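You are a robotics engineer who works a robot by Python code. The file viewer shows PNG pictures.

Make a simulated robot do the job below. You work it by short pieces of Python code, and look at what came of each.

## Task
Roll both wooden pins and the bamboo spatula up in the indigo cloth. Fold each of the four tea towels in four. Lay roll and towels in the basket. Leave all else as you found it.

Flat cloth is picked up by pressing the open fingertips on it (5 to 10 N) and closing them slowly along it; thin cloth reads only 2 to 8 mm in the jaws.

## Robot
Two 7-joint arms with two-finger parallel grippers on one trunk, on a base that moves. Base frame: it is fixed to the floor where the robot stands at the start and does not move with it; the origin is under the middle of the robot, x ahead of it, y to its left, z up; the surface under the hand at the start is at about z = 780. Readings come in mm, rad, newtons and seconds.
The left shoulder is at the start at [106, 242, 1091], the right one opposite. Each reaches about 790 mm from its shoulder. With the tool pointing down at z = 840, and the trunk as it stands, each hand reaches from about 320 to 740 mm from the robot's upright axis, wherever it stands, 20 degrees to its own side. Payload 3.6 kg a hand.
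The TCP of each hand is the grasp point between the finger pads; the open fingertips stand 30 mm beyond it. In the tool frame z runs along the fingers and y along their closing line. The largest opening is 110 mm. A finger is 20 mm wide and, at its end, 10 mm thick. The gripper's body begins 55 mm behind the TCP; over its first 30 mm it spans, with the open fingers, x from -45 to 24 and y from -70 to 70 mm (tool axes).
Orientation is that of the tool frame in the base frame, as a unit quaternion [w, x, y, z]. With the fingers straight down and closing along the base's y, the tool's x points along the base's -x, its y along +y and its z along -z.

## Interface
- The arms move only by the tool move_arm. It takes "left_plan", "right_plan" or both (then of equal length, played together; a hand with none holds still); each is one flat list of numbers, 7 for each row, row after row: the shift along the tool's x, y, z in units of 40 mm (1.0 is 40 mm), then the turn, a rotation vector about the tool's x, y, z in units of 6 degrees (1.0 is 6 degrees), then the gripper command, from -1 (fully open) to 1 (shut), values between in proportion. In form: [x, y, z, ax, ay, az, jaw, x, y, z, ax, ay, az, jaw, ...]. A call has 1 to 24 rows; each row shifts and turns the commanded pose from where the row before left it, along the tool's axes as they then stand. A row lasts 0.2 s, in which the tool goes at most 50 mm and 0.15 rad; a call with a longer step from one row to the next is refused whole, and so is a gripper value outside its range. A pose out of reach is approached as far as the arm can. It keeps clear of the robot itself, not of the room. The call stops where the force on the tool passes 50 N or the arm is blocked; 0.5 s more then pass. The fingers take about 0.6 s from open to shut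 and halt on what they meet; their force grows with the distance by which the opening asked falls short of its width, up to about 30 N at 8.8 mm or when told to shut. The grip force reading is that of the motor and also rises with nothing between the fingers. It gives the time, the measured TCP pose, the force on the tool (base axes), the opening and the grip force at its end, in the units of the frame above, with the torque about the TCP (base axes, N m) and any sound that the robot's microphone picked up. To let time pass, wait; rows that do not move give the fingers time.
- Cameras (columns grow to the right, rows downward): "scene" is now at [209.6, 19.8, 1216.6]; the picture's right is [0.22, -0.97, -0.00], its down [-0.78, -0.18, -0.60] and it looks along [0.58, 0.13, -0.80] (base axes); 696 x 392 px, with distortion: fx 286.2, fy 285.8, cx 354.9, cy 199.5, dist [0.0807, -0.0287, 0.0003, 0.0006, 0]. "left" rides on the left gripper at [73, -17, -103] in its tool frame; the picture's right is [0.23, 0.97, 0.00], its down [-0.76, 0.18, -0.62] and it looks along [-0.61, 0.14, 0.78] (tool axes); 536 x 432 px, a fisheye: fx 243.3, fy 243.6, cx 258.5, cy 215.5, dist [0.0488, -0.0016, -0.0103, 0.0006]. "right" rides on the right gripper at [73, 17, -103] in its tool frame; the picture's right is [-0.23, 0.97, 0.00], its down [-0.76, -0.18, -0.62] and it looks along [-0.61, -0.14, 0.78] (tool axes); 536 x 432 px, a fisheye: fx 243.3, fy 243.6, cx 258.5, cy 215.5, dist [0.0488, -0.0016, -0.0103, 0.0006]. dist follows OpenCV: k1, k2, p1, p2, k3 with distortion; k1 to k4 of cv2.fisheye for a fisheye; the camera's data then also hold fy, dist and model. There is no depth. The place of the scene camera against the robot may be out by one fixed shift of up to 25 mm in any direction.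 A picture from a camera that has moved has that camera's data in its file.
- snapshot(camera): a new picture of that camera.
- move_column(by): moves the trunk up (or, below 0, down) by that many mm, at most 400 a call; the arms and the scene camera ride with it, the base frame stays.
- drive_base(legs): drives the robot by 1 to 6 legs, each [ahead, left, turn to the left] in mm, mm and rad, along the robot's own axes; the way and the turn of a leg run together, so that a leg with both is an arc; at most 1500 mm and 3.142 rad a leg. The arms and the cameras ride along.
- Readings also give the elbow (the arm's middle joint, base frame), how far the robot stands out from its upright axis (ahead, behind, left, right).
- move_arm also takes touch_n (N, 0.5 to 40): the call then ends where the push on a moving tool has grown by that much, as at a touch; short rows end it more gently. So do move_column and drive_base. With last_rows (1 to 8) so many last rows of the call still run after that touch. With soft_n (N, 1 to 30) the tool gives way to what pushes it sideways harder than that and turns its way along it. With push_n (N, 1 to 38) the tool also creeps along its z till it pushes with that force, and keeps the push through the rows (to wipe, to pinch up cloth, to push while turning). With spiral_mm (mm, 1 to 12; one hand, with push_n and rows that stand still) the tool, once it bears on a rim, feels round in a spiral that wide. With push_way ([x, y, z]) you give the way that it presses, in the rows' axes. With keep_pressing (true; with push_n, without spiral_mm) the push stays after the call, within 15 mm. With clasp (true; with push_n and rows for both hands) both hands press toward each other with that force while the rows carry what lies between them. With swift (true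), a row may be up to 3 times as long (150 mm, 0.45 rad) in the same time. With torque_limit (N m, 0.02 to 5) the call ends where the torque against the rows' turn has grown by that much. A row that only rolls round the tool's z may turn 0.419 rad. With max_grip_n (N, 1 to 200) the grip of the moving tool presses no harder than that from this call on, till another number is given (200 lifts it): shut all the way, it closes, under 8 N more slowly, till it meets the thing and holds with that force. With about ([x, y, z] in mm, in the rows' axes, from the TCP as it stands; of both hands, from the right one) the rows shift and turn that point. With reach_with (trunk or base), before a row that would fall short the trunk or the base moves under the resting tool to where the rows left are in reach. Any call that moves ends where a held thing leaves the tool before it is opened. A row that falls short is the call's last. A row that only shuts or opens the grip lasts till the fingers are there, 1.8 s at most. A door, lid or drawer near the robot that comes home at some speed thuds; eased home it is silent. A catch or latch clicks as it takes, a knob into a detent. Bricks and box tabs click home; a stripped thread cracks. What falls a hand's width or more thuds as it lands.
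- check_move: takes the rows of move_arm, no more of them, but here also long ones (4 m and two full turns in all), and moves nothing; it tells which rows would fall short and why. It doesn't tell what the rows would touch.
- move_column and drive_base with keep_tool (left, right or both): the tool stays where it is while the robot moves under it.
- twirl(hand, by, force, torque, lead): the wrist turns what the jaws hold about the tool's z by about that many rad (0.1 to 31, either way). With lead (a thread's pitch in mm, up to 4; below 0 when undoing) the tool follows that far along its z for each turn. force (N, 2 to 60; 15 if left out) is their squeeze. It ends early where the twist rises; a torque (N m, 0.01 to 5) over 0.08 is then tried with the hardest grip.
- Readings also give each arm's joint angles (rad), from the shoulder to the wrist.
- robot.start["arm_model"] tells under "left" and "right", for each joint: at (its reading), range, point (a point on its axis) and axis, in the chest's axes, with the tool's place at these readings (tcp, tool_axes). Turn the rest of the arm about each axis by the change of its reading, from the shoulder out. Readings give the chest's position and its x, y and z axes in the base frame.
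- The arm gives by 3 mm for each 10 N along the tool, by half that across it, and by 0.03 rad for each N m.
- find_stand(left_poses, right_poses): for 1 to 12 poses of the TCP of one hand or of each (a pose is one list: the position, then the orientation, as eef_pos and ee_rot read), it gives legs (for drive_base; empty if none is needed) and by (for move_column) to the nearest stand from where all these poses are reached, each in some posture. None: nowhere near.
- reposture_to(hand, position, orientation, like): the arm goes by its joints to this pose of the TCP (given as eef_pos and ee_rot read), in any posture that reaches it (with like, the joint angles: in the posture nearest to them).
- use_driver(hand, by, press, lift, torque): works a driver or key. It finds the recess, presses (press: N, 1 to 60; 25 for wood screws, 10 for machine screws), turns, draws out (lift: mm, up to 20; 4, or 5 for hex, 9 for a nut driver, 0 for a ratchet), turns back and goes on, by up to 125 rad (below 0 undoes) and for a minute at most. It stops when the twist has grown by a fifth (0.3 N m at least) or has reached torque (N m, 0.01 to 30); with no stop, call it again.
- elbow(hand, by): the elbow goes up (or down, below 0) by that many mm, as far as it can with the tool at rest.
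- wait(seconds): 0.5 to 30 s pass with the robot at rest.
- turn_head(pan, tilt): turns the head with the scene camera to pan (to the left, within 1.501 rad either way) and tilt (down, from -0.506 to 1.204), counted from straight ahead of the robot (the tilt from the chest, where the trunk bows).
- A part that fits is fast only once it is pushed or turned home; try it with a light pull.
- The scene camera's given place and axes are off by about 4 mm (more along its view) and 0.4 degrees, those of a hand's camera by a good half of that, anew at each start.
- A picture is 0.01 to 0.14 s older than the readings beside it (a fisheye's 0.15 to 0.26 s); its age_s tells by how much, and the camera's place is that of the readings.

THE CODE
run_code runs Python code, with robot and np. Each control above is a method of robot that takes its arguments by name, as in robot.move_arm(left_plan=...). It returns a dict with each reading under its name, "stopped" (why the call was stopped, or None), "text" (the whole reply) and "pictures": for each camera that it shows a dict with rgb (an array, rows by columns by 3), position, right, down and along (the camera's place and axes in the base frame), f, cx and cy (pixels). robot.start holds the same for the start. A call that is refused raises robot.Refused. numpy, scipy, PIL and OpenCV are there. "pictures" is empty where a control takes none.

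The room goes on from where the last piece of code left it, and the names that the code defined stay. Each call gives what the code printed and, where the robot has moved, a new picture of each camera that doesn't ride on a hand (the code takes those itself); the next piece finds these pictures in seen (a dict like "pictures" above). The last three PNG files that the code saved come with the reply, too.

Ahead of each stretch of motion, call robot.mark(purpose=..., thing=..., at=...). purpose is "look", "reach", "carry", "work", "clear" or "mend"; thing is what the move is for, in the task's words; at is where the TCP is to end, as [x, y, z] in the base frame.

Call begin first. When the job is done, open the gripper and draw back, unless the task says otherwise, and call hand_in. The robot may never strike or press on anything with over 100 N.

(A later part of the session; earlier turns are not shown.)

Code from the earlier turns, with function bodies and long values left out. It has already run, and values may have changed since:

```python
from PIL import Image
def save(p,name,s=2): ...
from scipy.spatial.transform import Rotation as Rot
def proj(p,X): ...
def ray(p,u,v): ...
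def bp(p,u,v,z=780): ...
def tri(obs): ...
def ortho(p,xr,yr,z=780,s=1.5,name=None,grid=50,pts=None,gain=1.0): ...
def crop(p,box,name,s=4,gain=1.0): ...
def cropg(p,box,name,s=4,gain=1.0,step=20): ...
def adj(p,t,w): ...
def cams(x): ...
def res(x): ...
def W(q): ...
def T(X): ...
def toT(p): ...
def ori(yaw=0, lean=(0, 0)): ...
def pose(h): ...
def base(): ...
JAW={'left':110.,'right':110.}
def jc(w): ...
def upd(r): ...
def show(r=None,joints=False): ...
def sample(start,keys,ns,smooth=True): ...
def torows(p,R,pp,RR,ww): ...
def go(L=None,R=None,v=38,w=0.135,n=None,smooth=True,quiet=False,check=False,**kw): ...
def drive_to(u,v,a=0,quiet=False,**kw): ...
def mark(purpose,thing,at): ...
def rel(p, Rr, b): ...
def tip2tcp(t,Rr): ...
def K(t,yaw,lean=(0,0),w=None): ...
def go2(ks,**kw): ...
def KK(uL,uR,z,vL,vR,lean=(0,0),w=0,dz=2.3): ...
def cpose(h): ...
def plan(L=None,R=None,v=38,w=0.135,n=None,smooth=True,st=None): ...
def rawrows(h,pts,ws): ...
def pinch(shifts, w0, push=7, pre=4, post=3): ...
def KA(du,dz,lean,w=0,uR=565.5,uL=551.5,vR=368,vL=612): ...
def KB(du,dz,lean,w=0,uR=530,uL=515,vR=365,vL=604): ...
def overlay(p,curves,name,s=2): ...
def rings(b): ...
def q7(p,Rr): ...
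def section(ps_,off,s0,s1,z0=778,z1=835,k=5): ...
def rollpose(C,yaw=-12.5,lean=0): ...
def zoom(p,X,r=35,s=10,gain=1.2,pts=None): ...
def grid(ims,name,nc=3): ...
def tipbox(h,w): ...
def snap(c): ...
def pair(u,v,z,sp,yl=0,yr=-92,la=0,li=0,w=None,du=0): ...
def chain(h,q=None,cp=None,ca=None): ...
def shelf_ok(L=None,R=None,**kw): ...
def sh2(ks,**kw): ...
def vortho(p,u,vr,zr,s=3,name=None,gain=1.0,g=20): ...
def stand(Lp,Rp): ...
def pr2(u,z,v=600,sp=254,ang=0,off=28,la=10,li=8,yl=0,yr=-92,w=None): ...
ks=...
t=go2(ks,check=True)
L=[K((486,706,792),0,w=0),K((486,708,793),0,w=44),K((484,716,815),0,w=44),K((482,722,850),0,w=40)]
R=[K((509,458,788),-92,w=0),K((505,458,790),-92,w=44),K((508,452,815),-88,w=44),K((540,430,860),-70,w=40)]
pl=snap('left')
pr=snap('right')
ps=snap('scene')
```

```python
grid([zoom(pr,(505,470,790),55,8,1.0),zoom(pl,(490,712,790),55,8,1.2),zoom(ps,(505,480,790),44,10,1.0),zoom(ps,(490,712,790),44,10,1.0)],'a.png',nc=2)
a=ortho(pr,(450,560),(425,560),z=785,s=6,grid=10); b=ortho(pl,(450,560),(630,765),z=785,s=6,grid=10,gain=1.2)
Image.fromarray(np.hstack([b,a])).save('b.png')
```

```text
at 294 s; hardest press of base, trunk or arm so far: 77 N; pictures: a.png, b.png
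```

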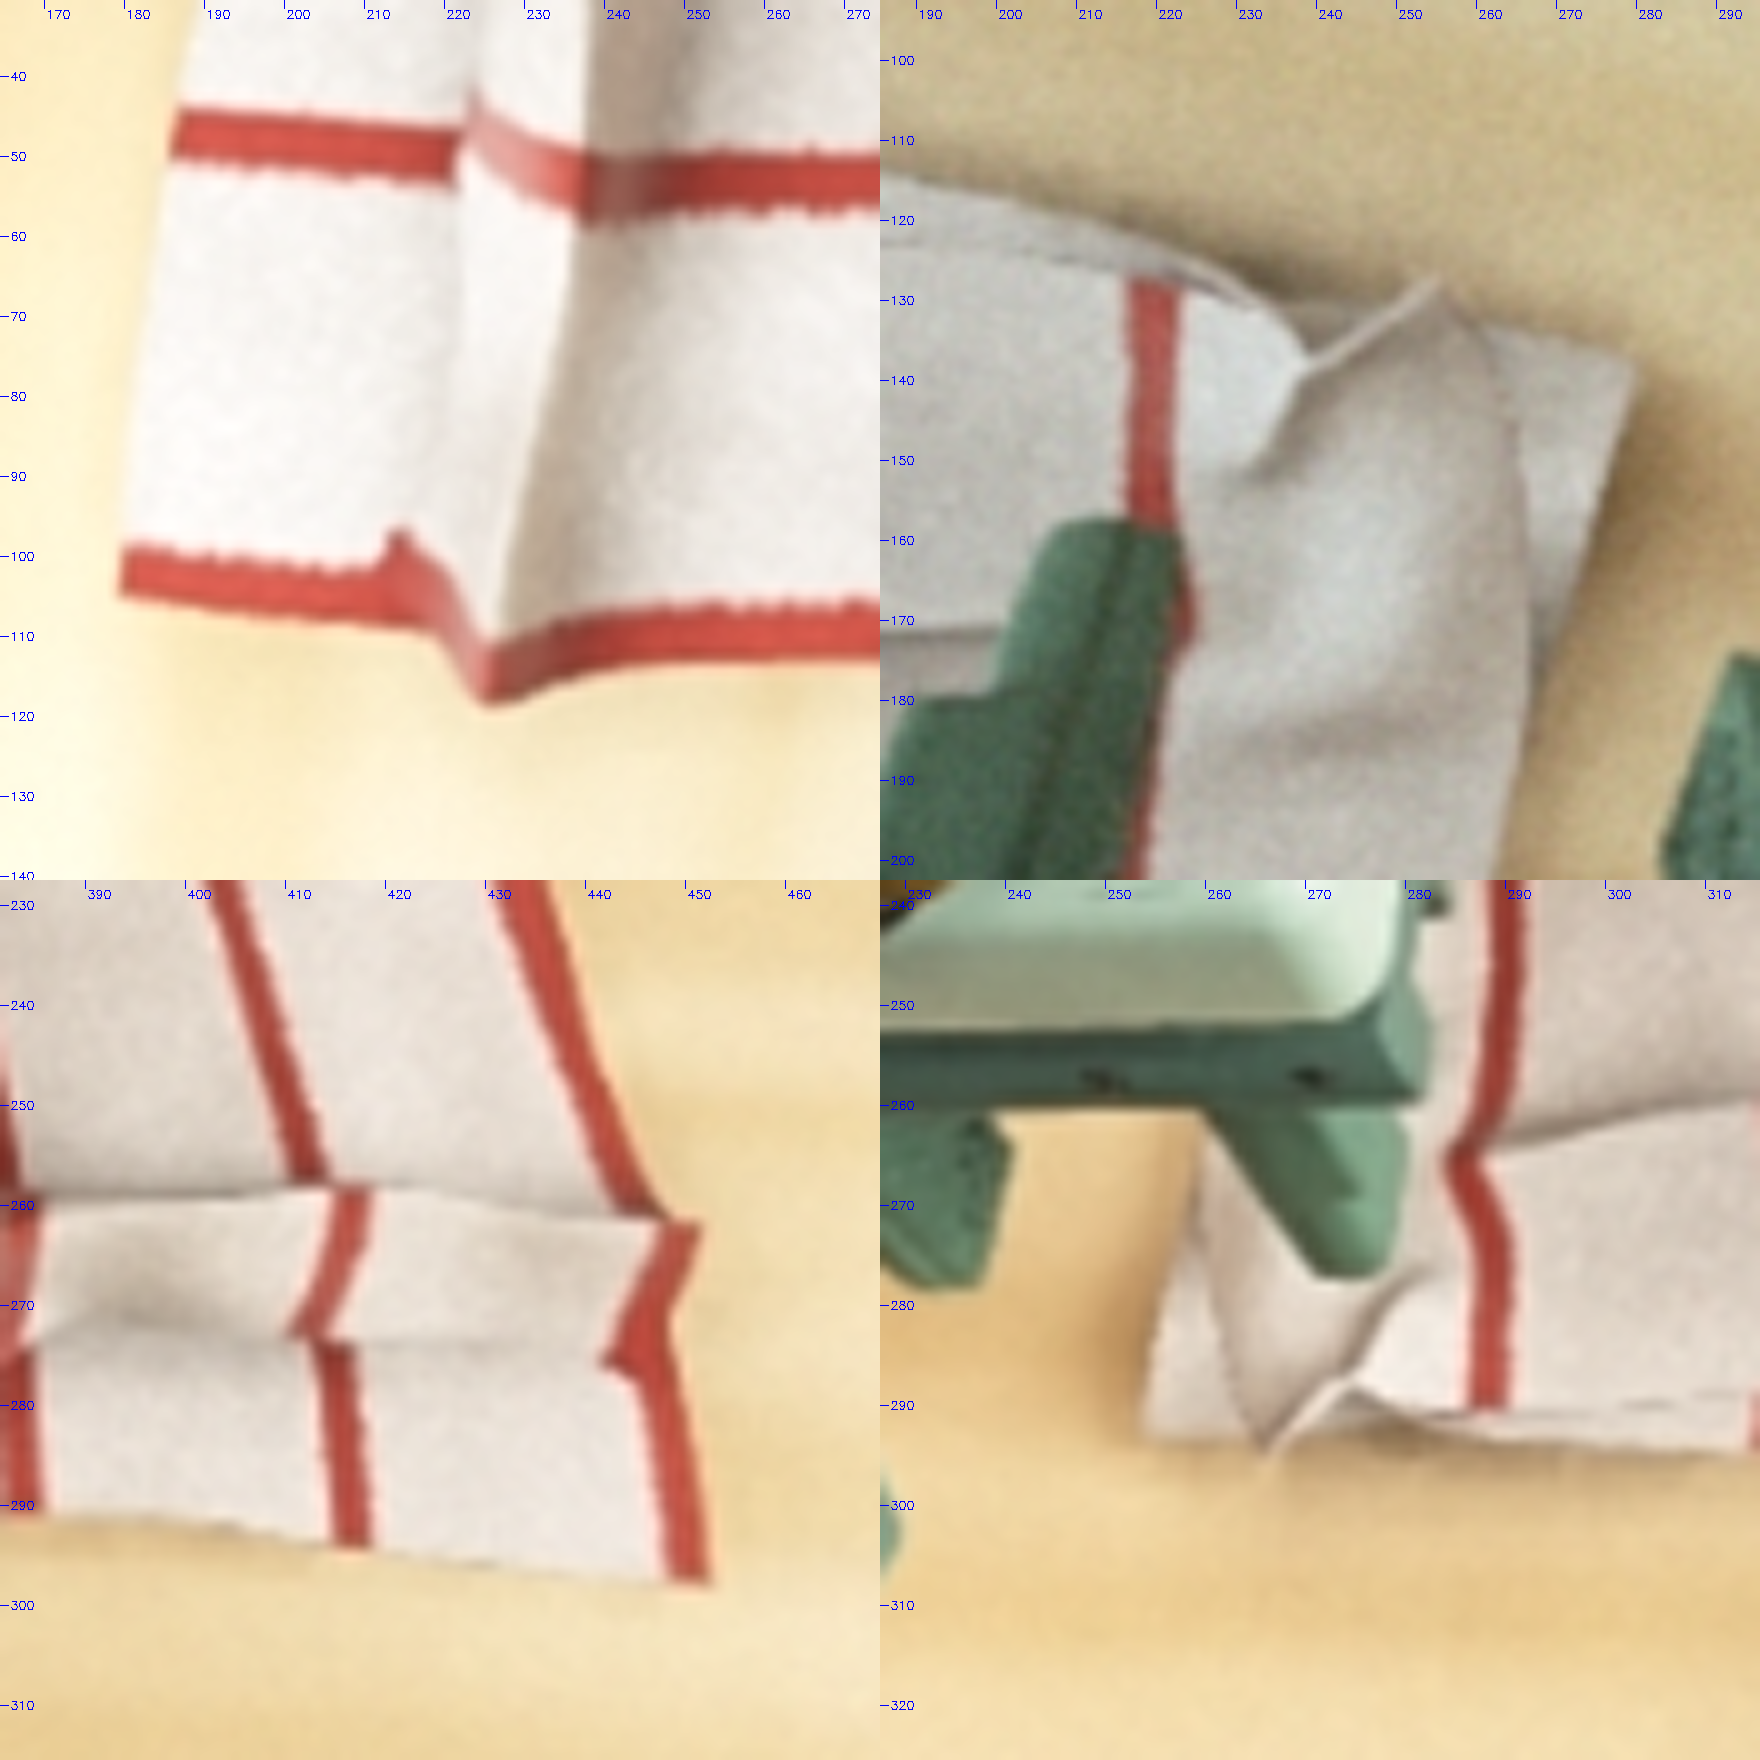

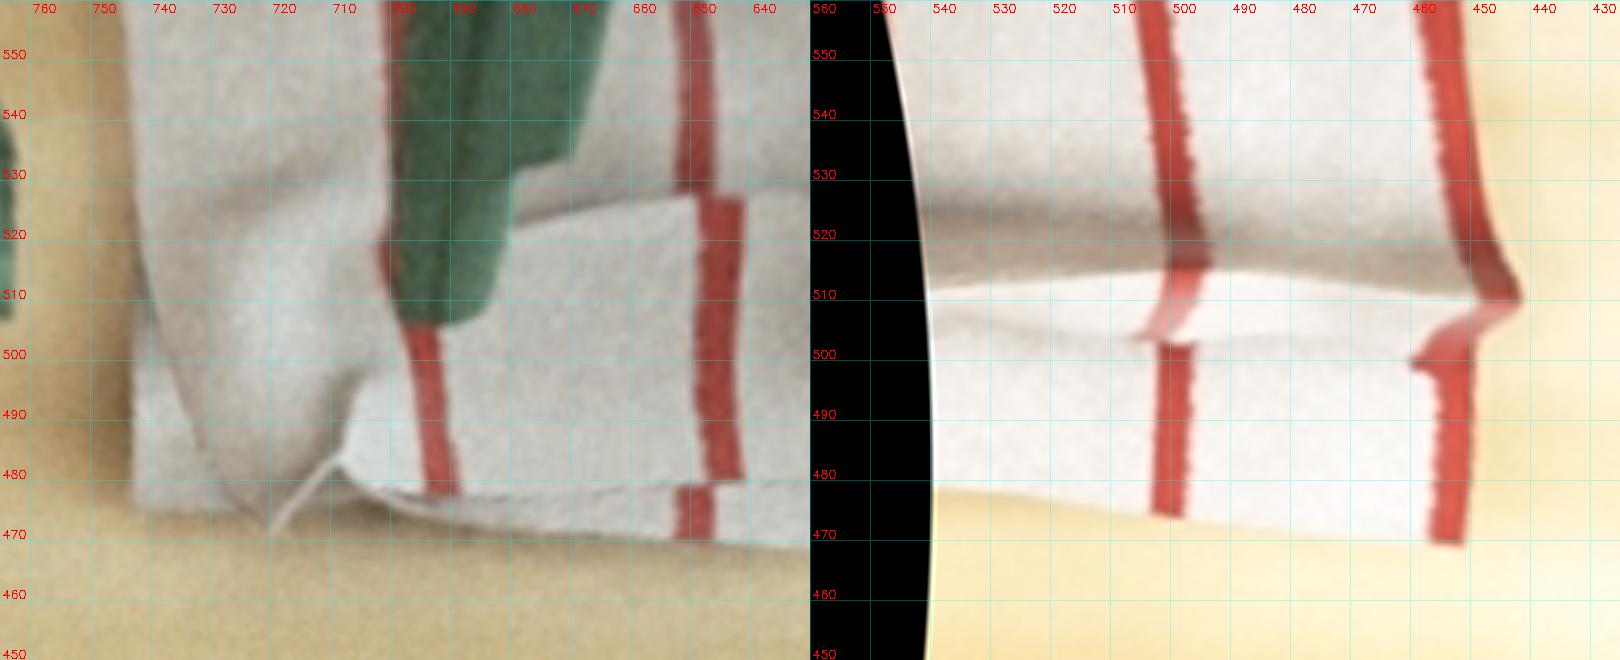

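```python
mark('work','white tea towel',(501,477,815))
r=go(R=[K((520,465,825),-88,w=16),K((514.5,477,806),-90,w=15),K((514,477,787),-90,w=15)],L=[K((484,715,852),0,w=44),K((486,705,852),0,w=46),K((488,700,850),0,w=48)],v=[30,20,12],quiet=True)
ws=[15,15,22,29,36,43,43]; 
r=upd(robot.move_arm(right_plan=rawrows('right',[[-(w-15)/2,0,0] for w in ws],ws),push_n=4)); JAW['right']=43.; show(r)
r=go(R=[K((500,477,800),-90,w=43),K((530,478,835),-80,w=46)],v=[14,26],quiet=True)
pr=snap('right'); ps=snap('scene'); save(pr,'r.png'); ortho(ps,(420,720),(420,800),z=785,s=3.5,grid=20,name='a.png')
```

```text
| right joints allow a turn about the tool's z of: [3.84, -2.793]
  | hardest press of base, trunk or arm so far: 77 N
  | stops so far: 2, the hardest at 63 N
left p [488.4 700.1 880. ] z [0.0, 0.0, -1.0] yaw -0 F [-0.3  0.1 -0.1] w 46.8 g 0.0 
right p [500.1 477.  812.6] z [0.01, -0.01, -1.0] yaw -90 F [0.8 0.4 4. ] w 42.6 g 0.2 
t 298.1 base 106 598 -0.004
at 299 s; hardest press of base, trunk or arm so far: 77 N; pictures: scene, r.png, a.png
```

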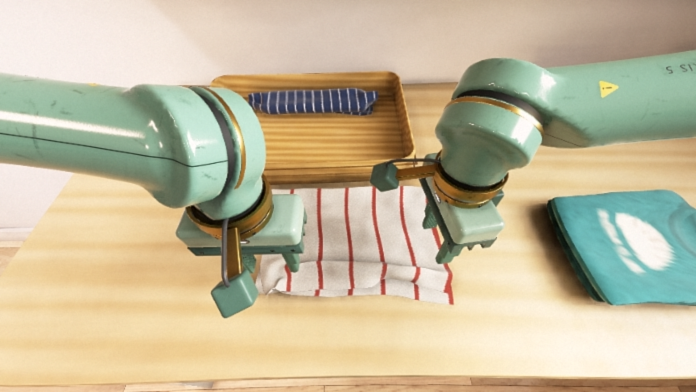

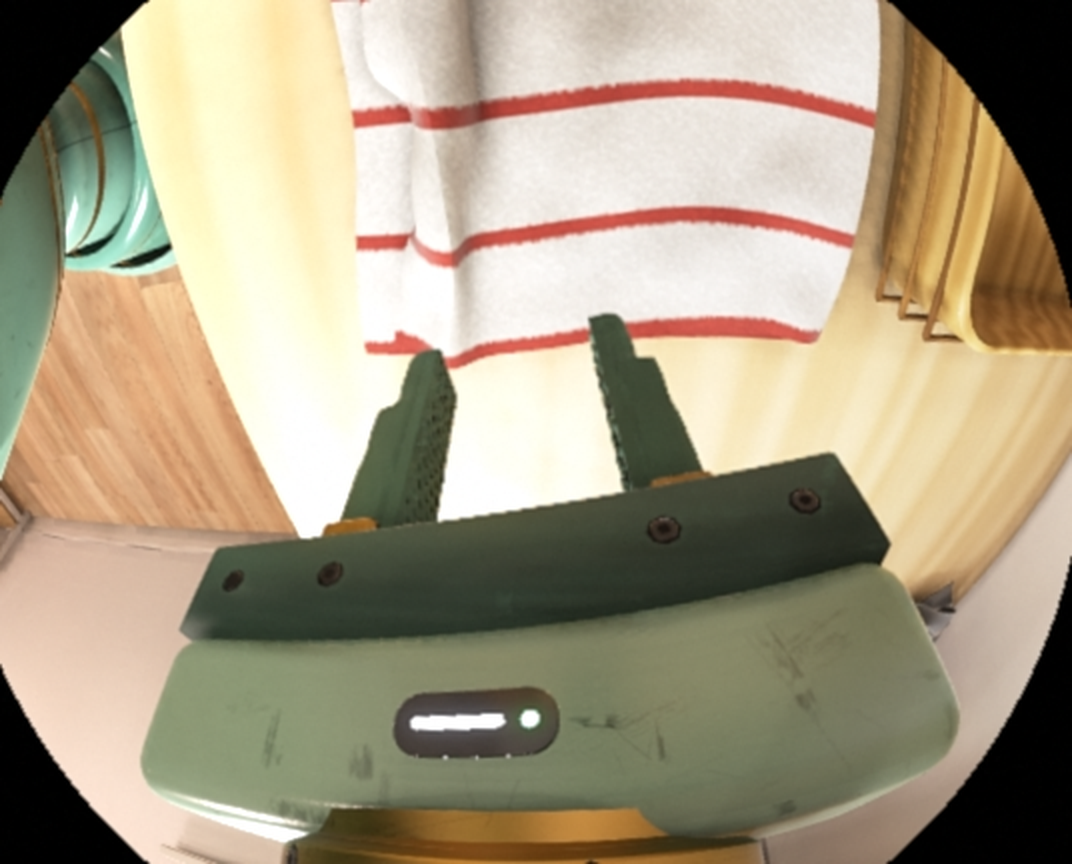

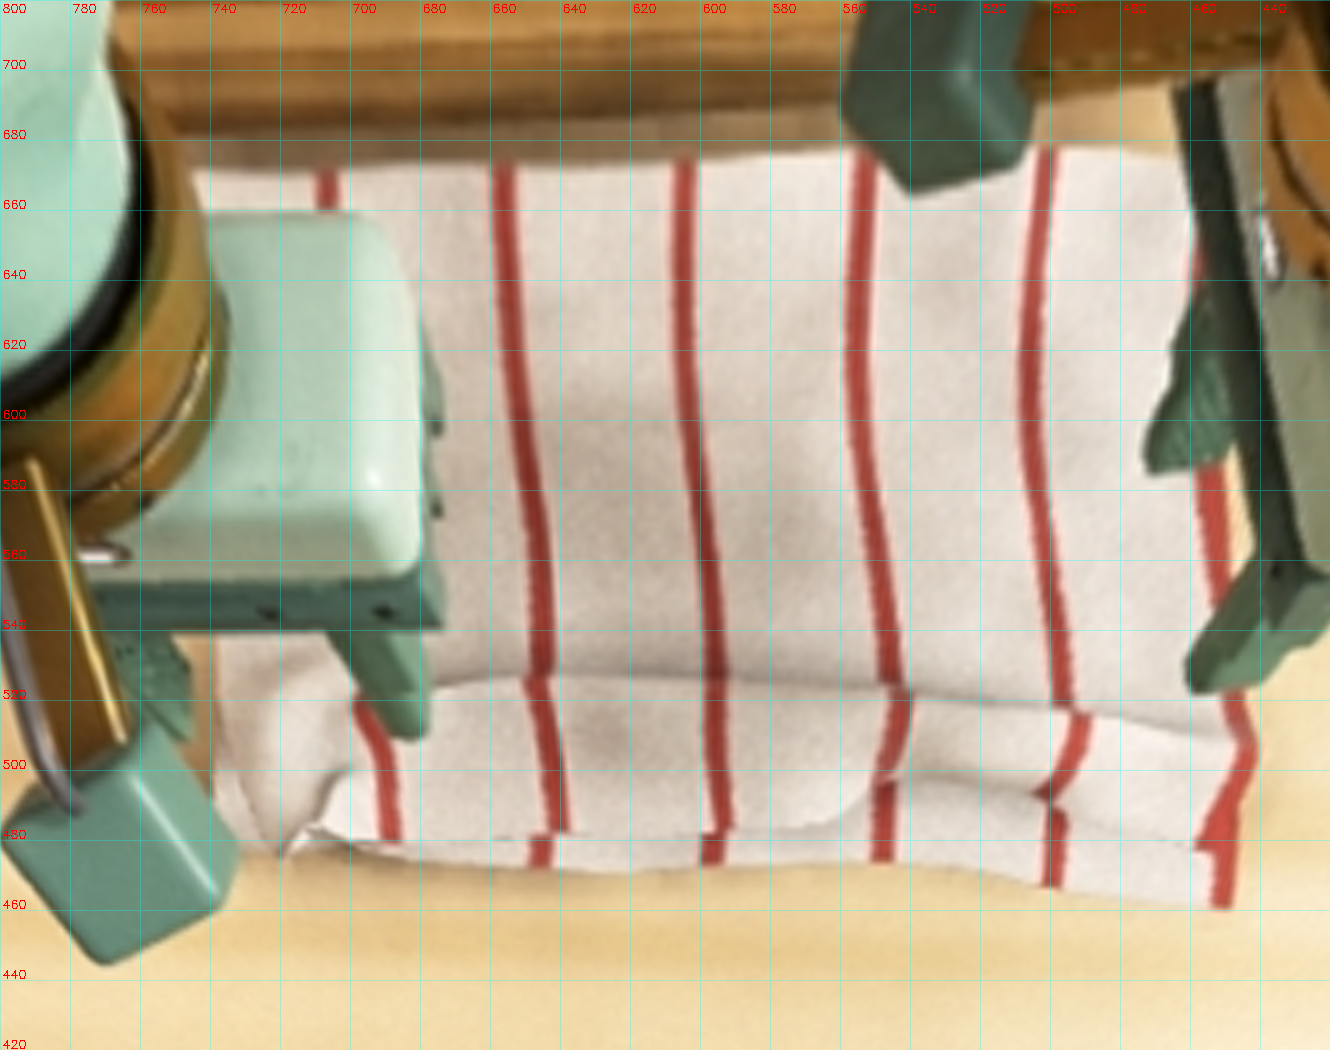

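```python
kL=K((496,594,792),2,lean=(3,0),w=46); kR=K((654,602.5,789),2,lean=(-3,0),w=46)
L=[K((490,670,848),0,w=46),K((494,605,826),2,lean=(3,0),w=46),kL]; R=[K((620,520,845),-40,w=46),K((655,594,826),-2,lean=(-3,0),w=46),kR]
t=go(L=L,R=R,check=True); print(shelf_ok(L,R))
if 'every row' in t:
    mark('reach','white tea towel',(575,598,818))
    r=go(L=L,R=R,v=[36,30,16],w=0.145)
    pinch({'left':[-6,0,0],'right':[-6,0,0]},46,push=8,pre=3,post=2)
    pl=snap('left'); pr=snap('right'); ps=snap('scene'); save(pl,'l.png'); save(pr,'r.png')
```

```text
12 rows: every row is in reach
105
  | left joints allow a turn about the tool's z of: [5.76, -0.698]
  | right joints allow a turn about the tool's z of: [5.934, -0.524]
  | hardest press of base, trunk or arm so far: 77 N
  | stops so far: 2, the hardest at 63 N
left p [494.5 594.4 822.3] z [0.05, -0.0, -1.0] yaw 2 F [-0.6  0.1 -0.2] w 46.8 g 0.0 
right p [656.4 602.9 818.2] z [-0.06, -0.0, -1.0] yaw 2 F [3.8 1.5 1.4] w 45.6 g 0.0 
t 302.5 base 106 598 -0.004
  | left joints allow a turn about the tool's z of: [5.76, -0.698]
  | right joints allow a turn about the tool's z of: [5.76, -0.524]
  | hardest press of base, trunk or arm so far: 77 N
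  | stops so far: 2, the hardest at 63 N
left p [488.9 593.4 814. ] z [0.05, 0.0, -1.0] yaw 2 F [1.3 1.7 9.3] w 4.2 g 4.5 
right p [649.7 602.6 812.4] z [-0.05, 0.0, -1.0] yaw 2 F [5.3 0.5 8.8] w 2.6 g 30.7 
t 316.7 base 106 598 -0.004
at 317 s; hardest press of base, trunk or arm so far: 77 N; pictures: scene, l.png, r.png
```

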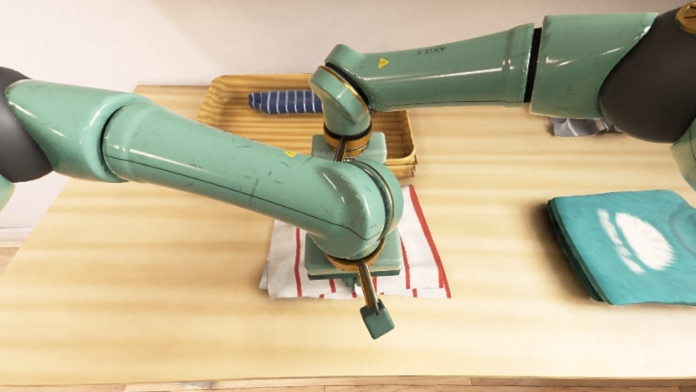

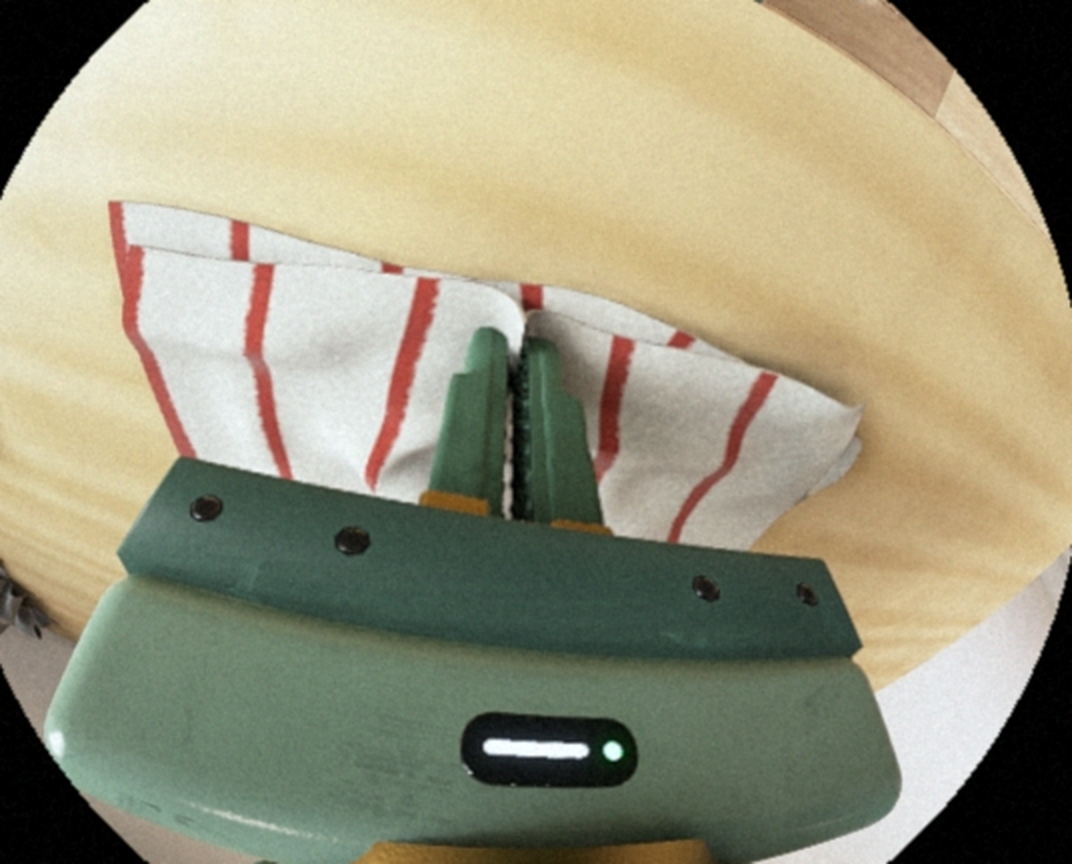

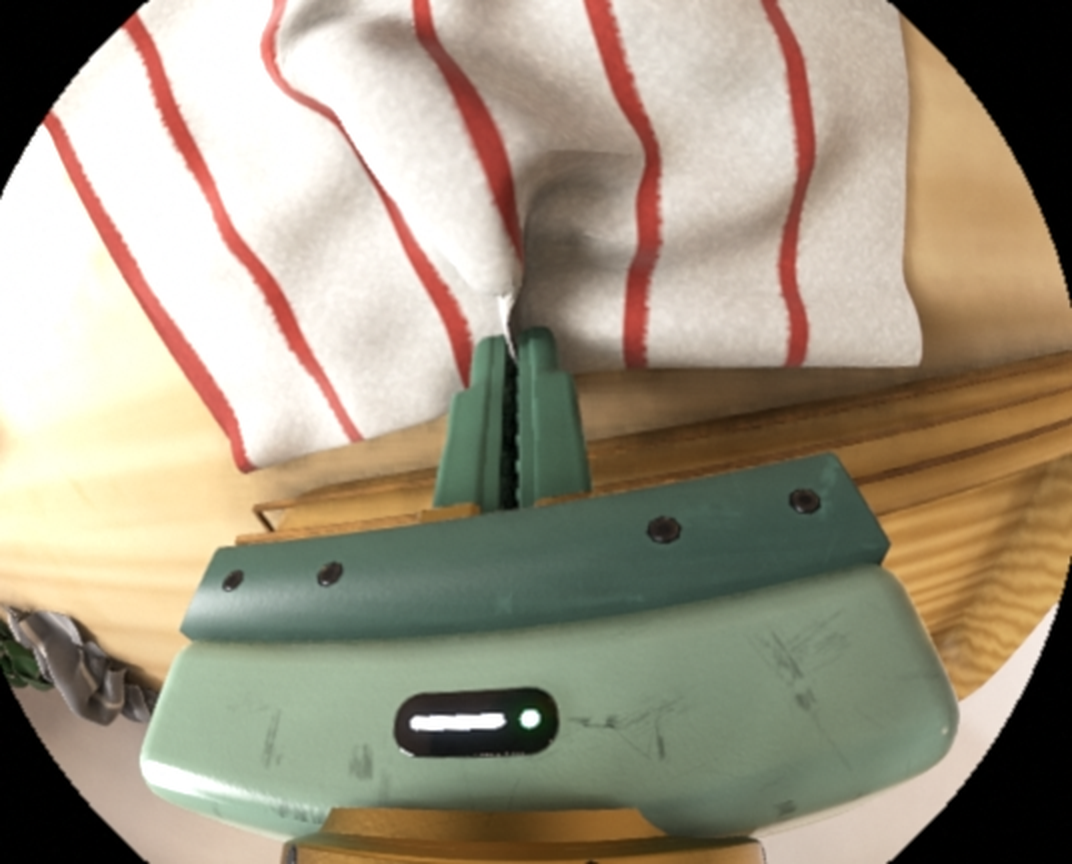

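```python
a=ortho(pr,(540,700),(430,770),z=788,s=5,grid=10); b=ortho(pl,(440,560),(430,770),z=784,s=5,grid=10,gain=1.1)
Image.fromarray(np.vstack([a,b])).save('a.png'); print(r['text'][-600:])
for h in ('left','right'): print(h,np.round(chain(h)[0]).tolist())
```

```text
nt angles: [1.838, 0.063, -1.901, 1.236, -1.836, 1.545, -2.491]
right_elbow: [498.9, 400.8, 1089.9]
left joints allow a turn about the tool's z of: [5.76, -0.698]
right joints allow a turn about the tool's z of: [5.934, -0.524]
trunk travel left (down, up): [-210.0, 553.0]
robot x, y, heading: [62.5, 604.4, 0.069]
stands out: [620.0, 310.0, 340.0, 310.0]
chest position: [151.6, 611.1, 1096.1]
chest axes: [[0.9682, 0.0672, -0.2409], [-0.0692, 0.9976, 0.0], [0.2403, 0.0167, 0.9706]]
head pan, tilt: [0.0, 0.949]
hardest press of base, trunk or arm so far: 77 N
stops so far: 2, the hardest at 63 N
left [[214.0, 772.0, 1092.0], [214.0, 840.0, 1092.0], [306.0, 858.0, 1084.0], [524.0, 873.0, 1060.0], [528.0, 779.0, 1039.0], [477.0, 593.0, 1004.0], [480.0, 593.0, 949.0], [488.0, 593.0, 814.0]]
right [[213.0, 425.0, 1092.0], [213.0, 357.0, 1092.0], [306.0, 349.0, 1094.0], [526.0, 359.0, 1088.0], [587.0, 430.0, 1063.0], [659.0, 602.0, 1003.0], [656.0, 602.0, 948.0], [649.0, 603.0, 813.0]]
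at 317 s; hardest press of base, trunk or arm so far: 77 N; pictures: a.png
```

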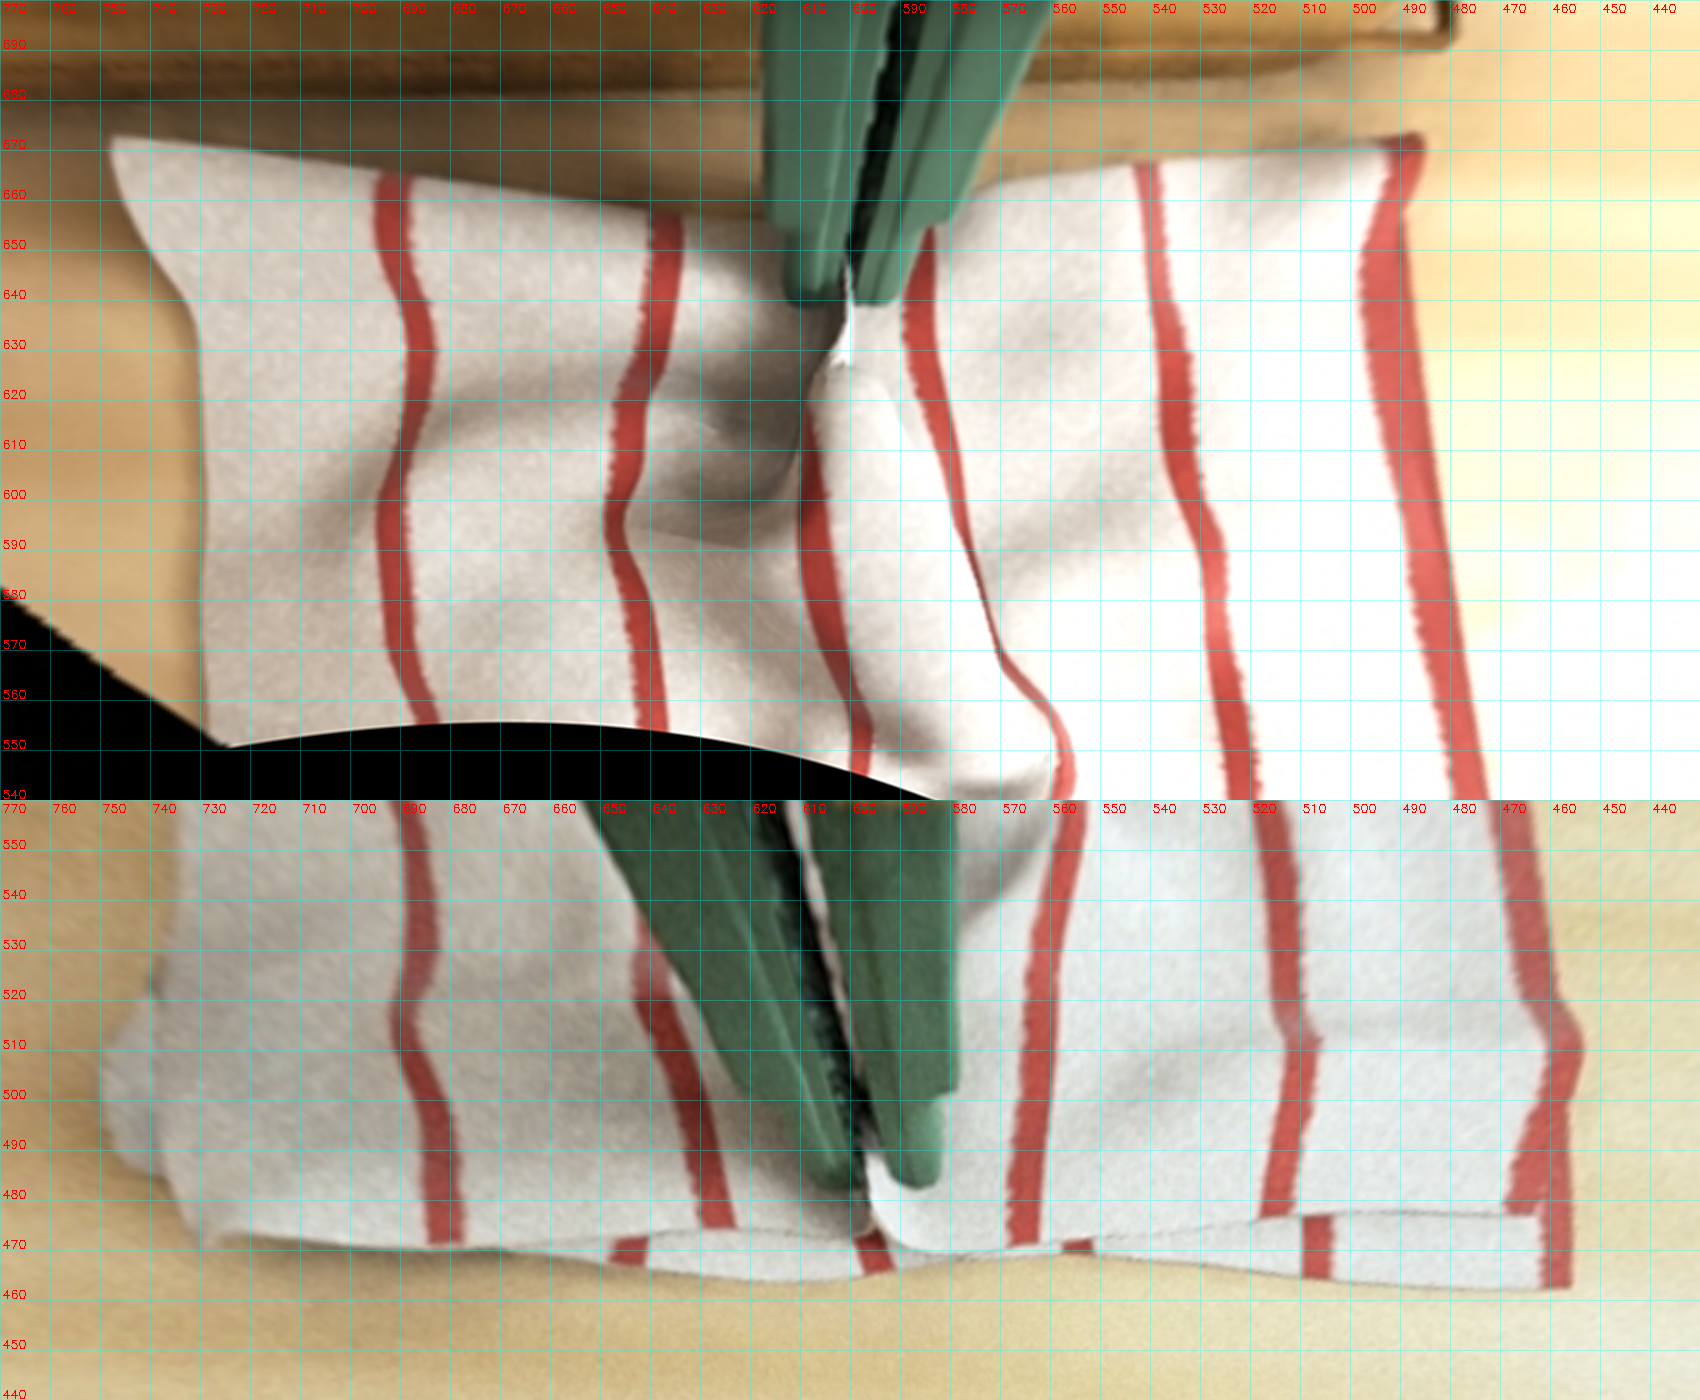

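```python
kL=K((474,594,787),2,lean=(8,0),w=46)
mark('mend','white tea towel',kL[0])
r=go(L=[K((490,593.5,790),2,lean=(3,0),w=6),K((478,594,792),2,lean=(7,0),w=46),kL],n=[1,2,1],quiet=True)
def pinch(shifts,w0,push=8,pre=3,post=2,step=5):
    k=max(1,int(round((w0-12)/step))); seq=list(np.linspace(w0,12,k+1)[1:])+[0,0]
    fr=[(w0-x)/w0 for x in seq[:-2]]+[(w0-5)/w0,1.0]
    a={}
    for h,s_ in shifts.items():
        s_=np.array(s_,float)
        a[h+'_plan']=rawrows(h,[[0,0,0]]*pre+[s_*f for f in fr]+[s_]*post,[w0]*pre+seq+[0]*post); JAW[h]=0.
    r=upd(robot.move_arm(**a,push_n=push,max_grip_n=200)); show(r); return r
pinch({'left':[0,0,0]},46,push=8,step=8)
pl=snap('left'); save(pl,'l.png'); ortho(pl,(440,560),(430,770),z=784,s=5,grid=10,gain=1.1,name='a.png')
```

```text
| left joints allow a turn about the tool's z of: [5.934, -0.524]
  | hardest press of base, trunk or arm so far: 77 N
  | stops so far: 2, the hardest at 63 N
left p [470.9 593.9 813.4] z [0.14, -0.0, -0.99] yaw 2 F [-1.3  1.8  9.3] w 4.4 g 8.7 
right p [649.6 602.6 812.4] z [-0.05, 0.0, -1.0] yaw 2 F [5.  1.1 8.4] w 2.4 g 30.1 
t 326.5 base 106 598 -0.004
at 327 s; hardest press of base, trunk or arm so far: 77 N; pictures: scene, l.png, a.png
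```

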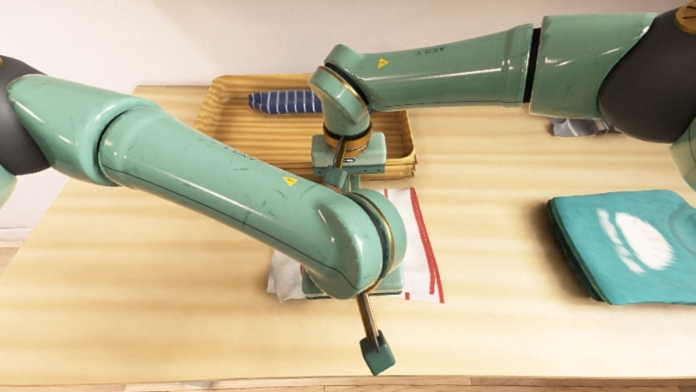

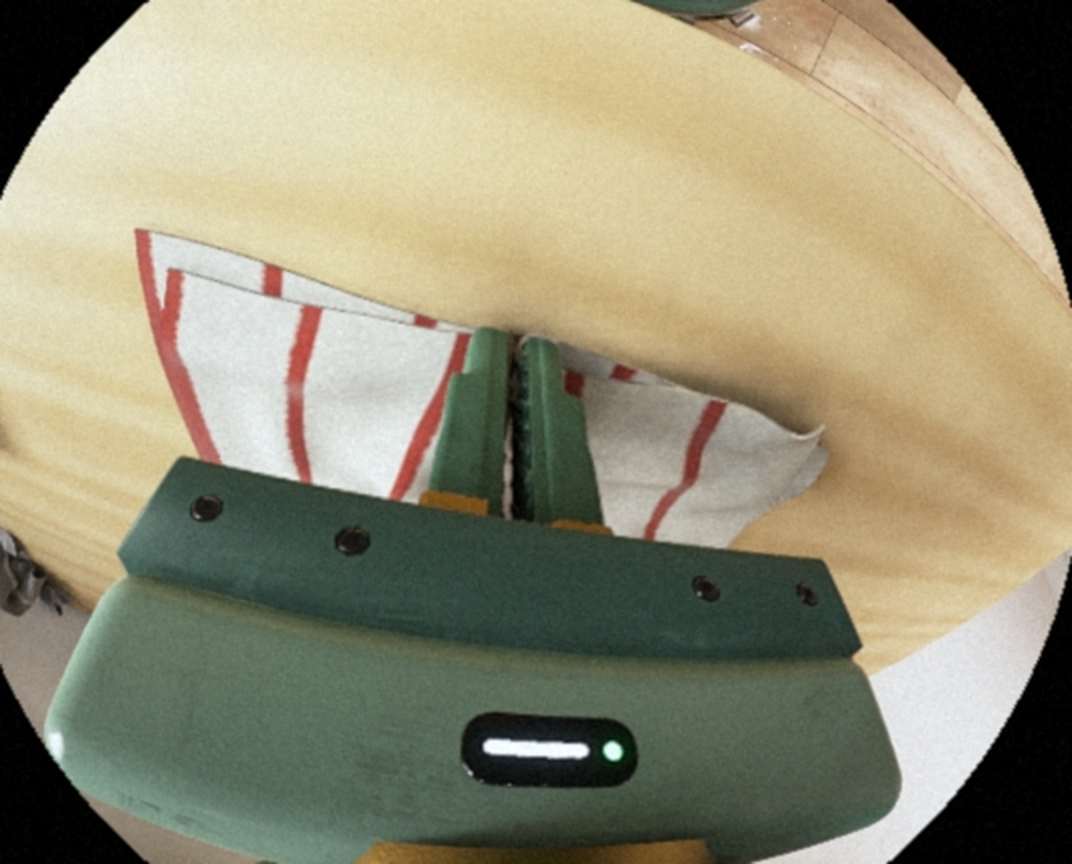

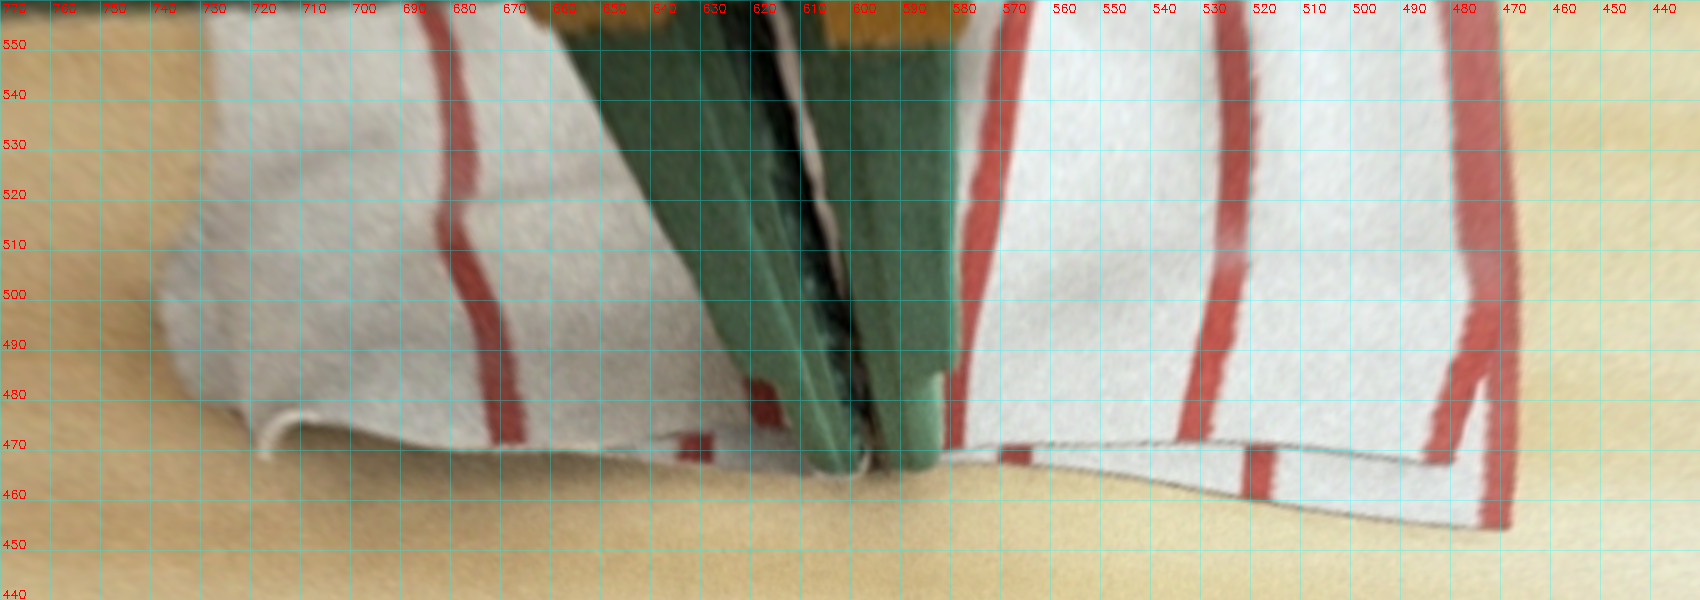

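```python
def tips(h): p,R=cpose(h); return p+R.apply([0,0,30])
tl,tr=tips('left'),tips('right'); D=np.linalg.norm((tr-tl)[:2]); a0=np.degrees(np.arctan2(tr[1]-tl[1],tr[0]-tl[0])); print(tl,tr,D,a0)
def ridge(u,v,z,ang,la=0,sp=None,li=3,w=None,dz=0):
    # ang: direction from the left hand to the right hand, deg (0 = right hand far, -90 = side by side)
    sp=sp or D; d=np.array([np.cos(np.radians(ang)),np.sin(np.radians(ang))]); out=[]
    for s_,l_ in ((-1,li),(1,-li)):
        Rr=Rot.from_rotvec(np.radians([0,-la,0]))*ori(ang,lean=(l_*d[0],l_*d[1]))
        t=np.array([u+s_*d[0]*sp/2,v+s_*d[1]*sp/2,z-s_*dz/2]); out.append((tip2tcp(t,Rr),Rr,w))
    return tuple(out)
ks=[ridge(562,598,815,a0,li=5),ridge(558,597,870,-14,la=4,li=4),ridge(556,596,930,-48,la=12),ridge(570,595,978,-87,la=24)]
print('shelf',sh2(ks)); t=go2(ks,check=True)
if 'every row' in t:
    mark('work','white tea towel',(560,595,1005))
    r=go2(ks,v=[16,28,32,32],w=0.14)
    pl=snap('left'); pr=snap('right'); ps=snap('scene'); save(pl,'l.png'); save(pr,'r.png'); save(ps,'s.png')
```

```text
[475.6 593.9 779.5] [647.9 602.7 778.6] 172.52903340434145 2.9264992106676933
shelf 72
15 rows: every row is in reach
  | left joints allow a turn about the tool's z of: [4.189, -2.443]
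  | right joints allow a turn about the tool's z of: [4.014, -2.618]
  | hardest press of base, trunk or arm so far: 77 N
  | stops so far: 2, the hardest at 63 N
left p [ 553.   681.9 1006.2] z [0.4, -0.05, -0.91] yaw -87 F [-0.3 -0.2 -0.2] w 4.2 g 8.5 
right p [ 563.4  507.1 1006.6] z [0.4, 0.06, -0.92] yaw -87 F [ 0.4 -0.  -0.5] w 2.4 g 30.2 
t 331.0 base 106 598 -0.004
at 331 s; hardest press of base, trunk or arm so far: 77 N; pictures: scene, l.png, r.png, s.png
```

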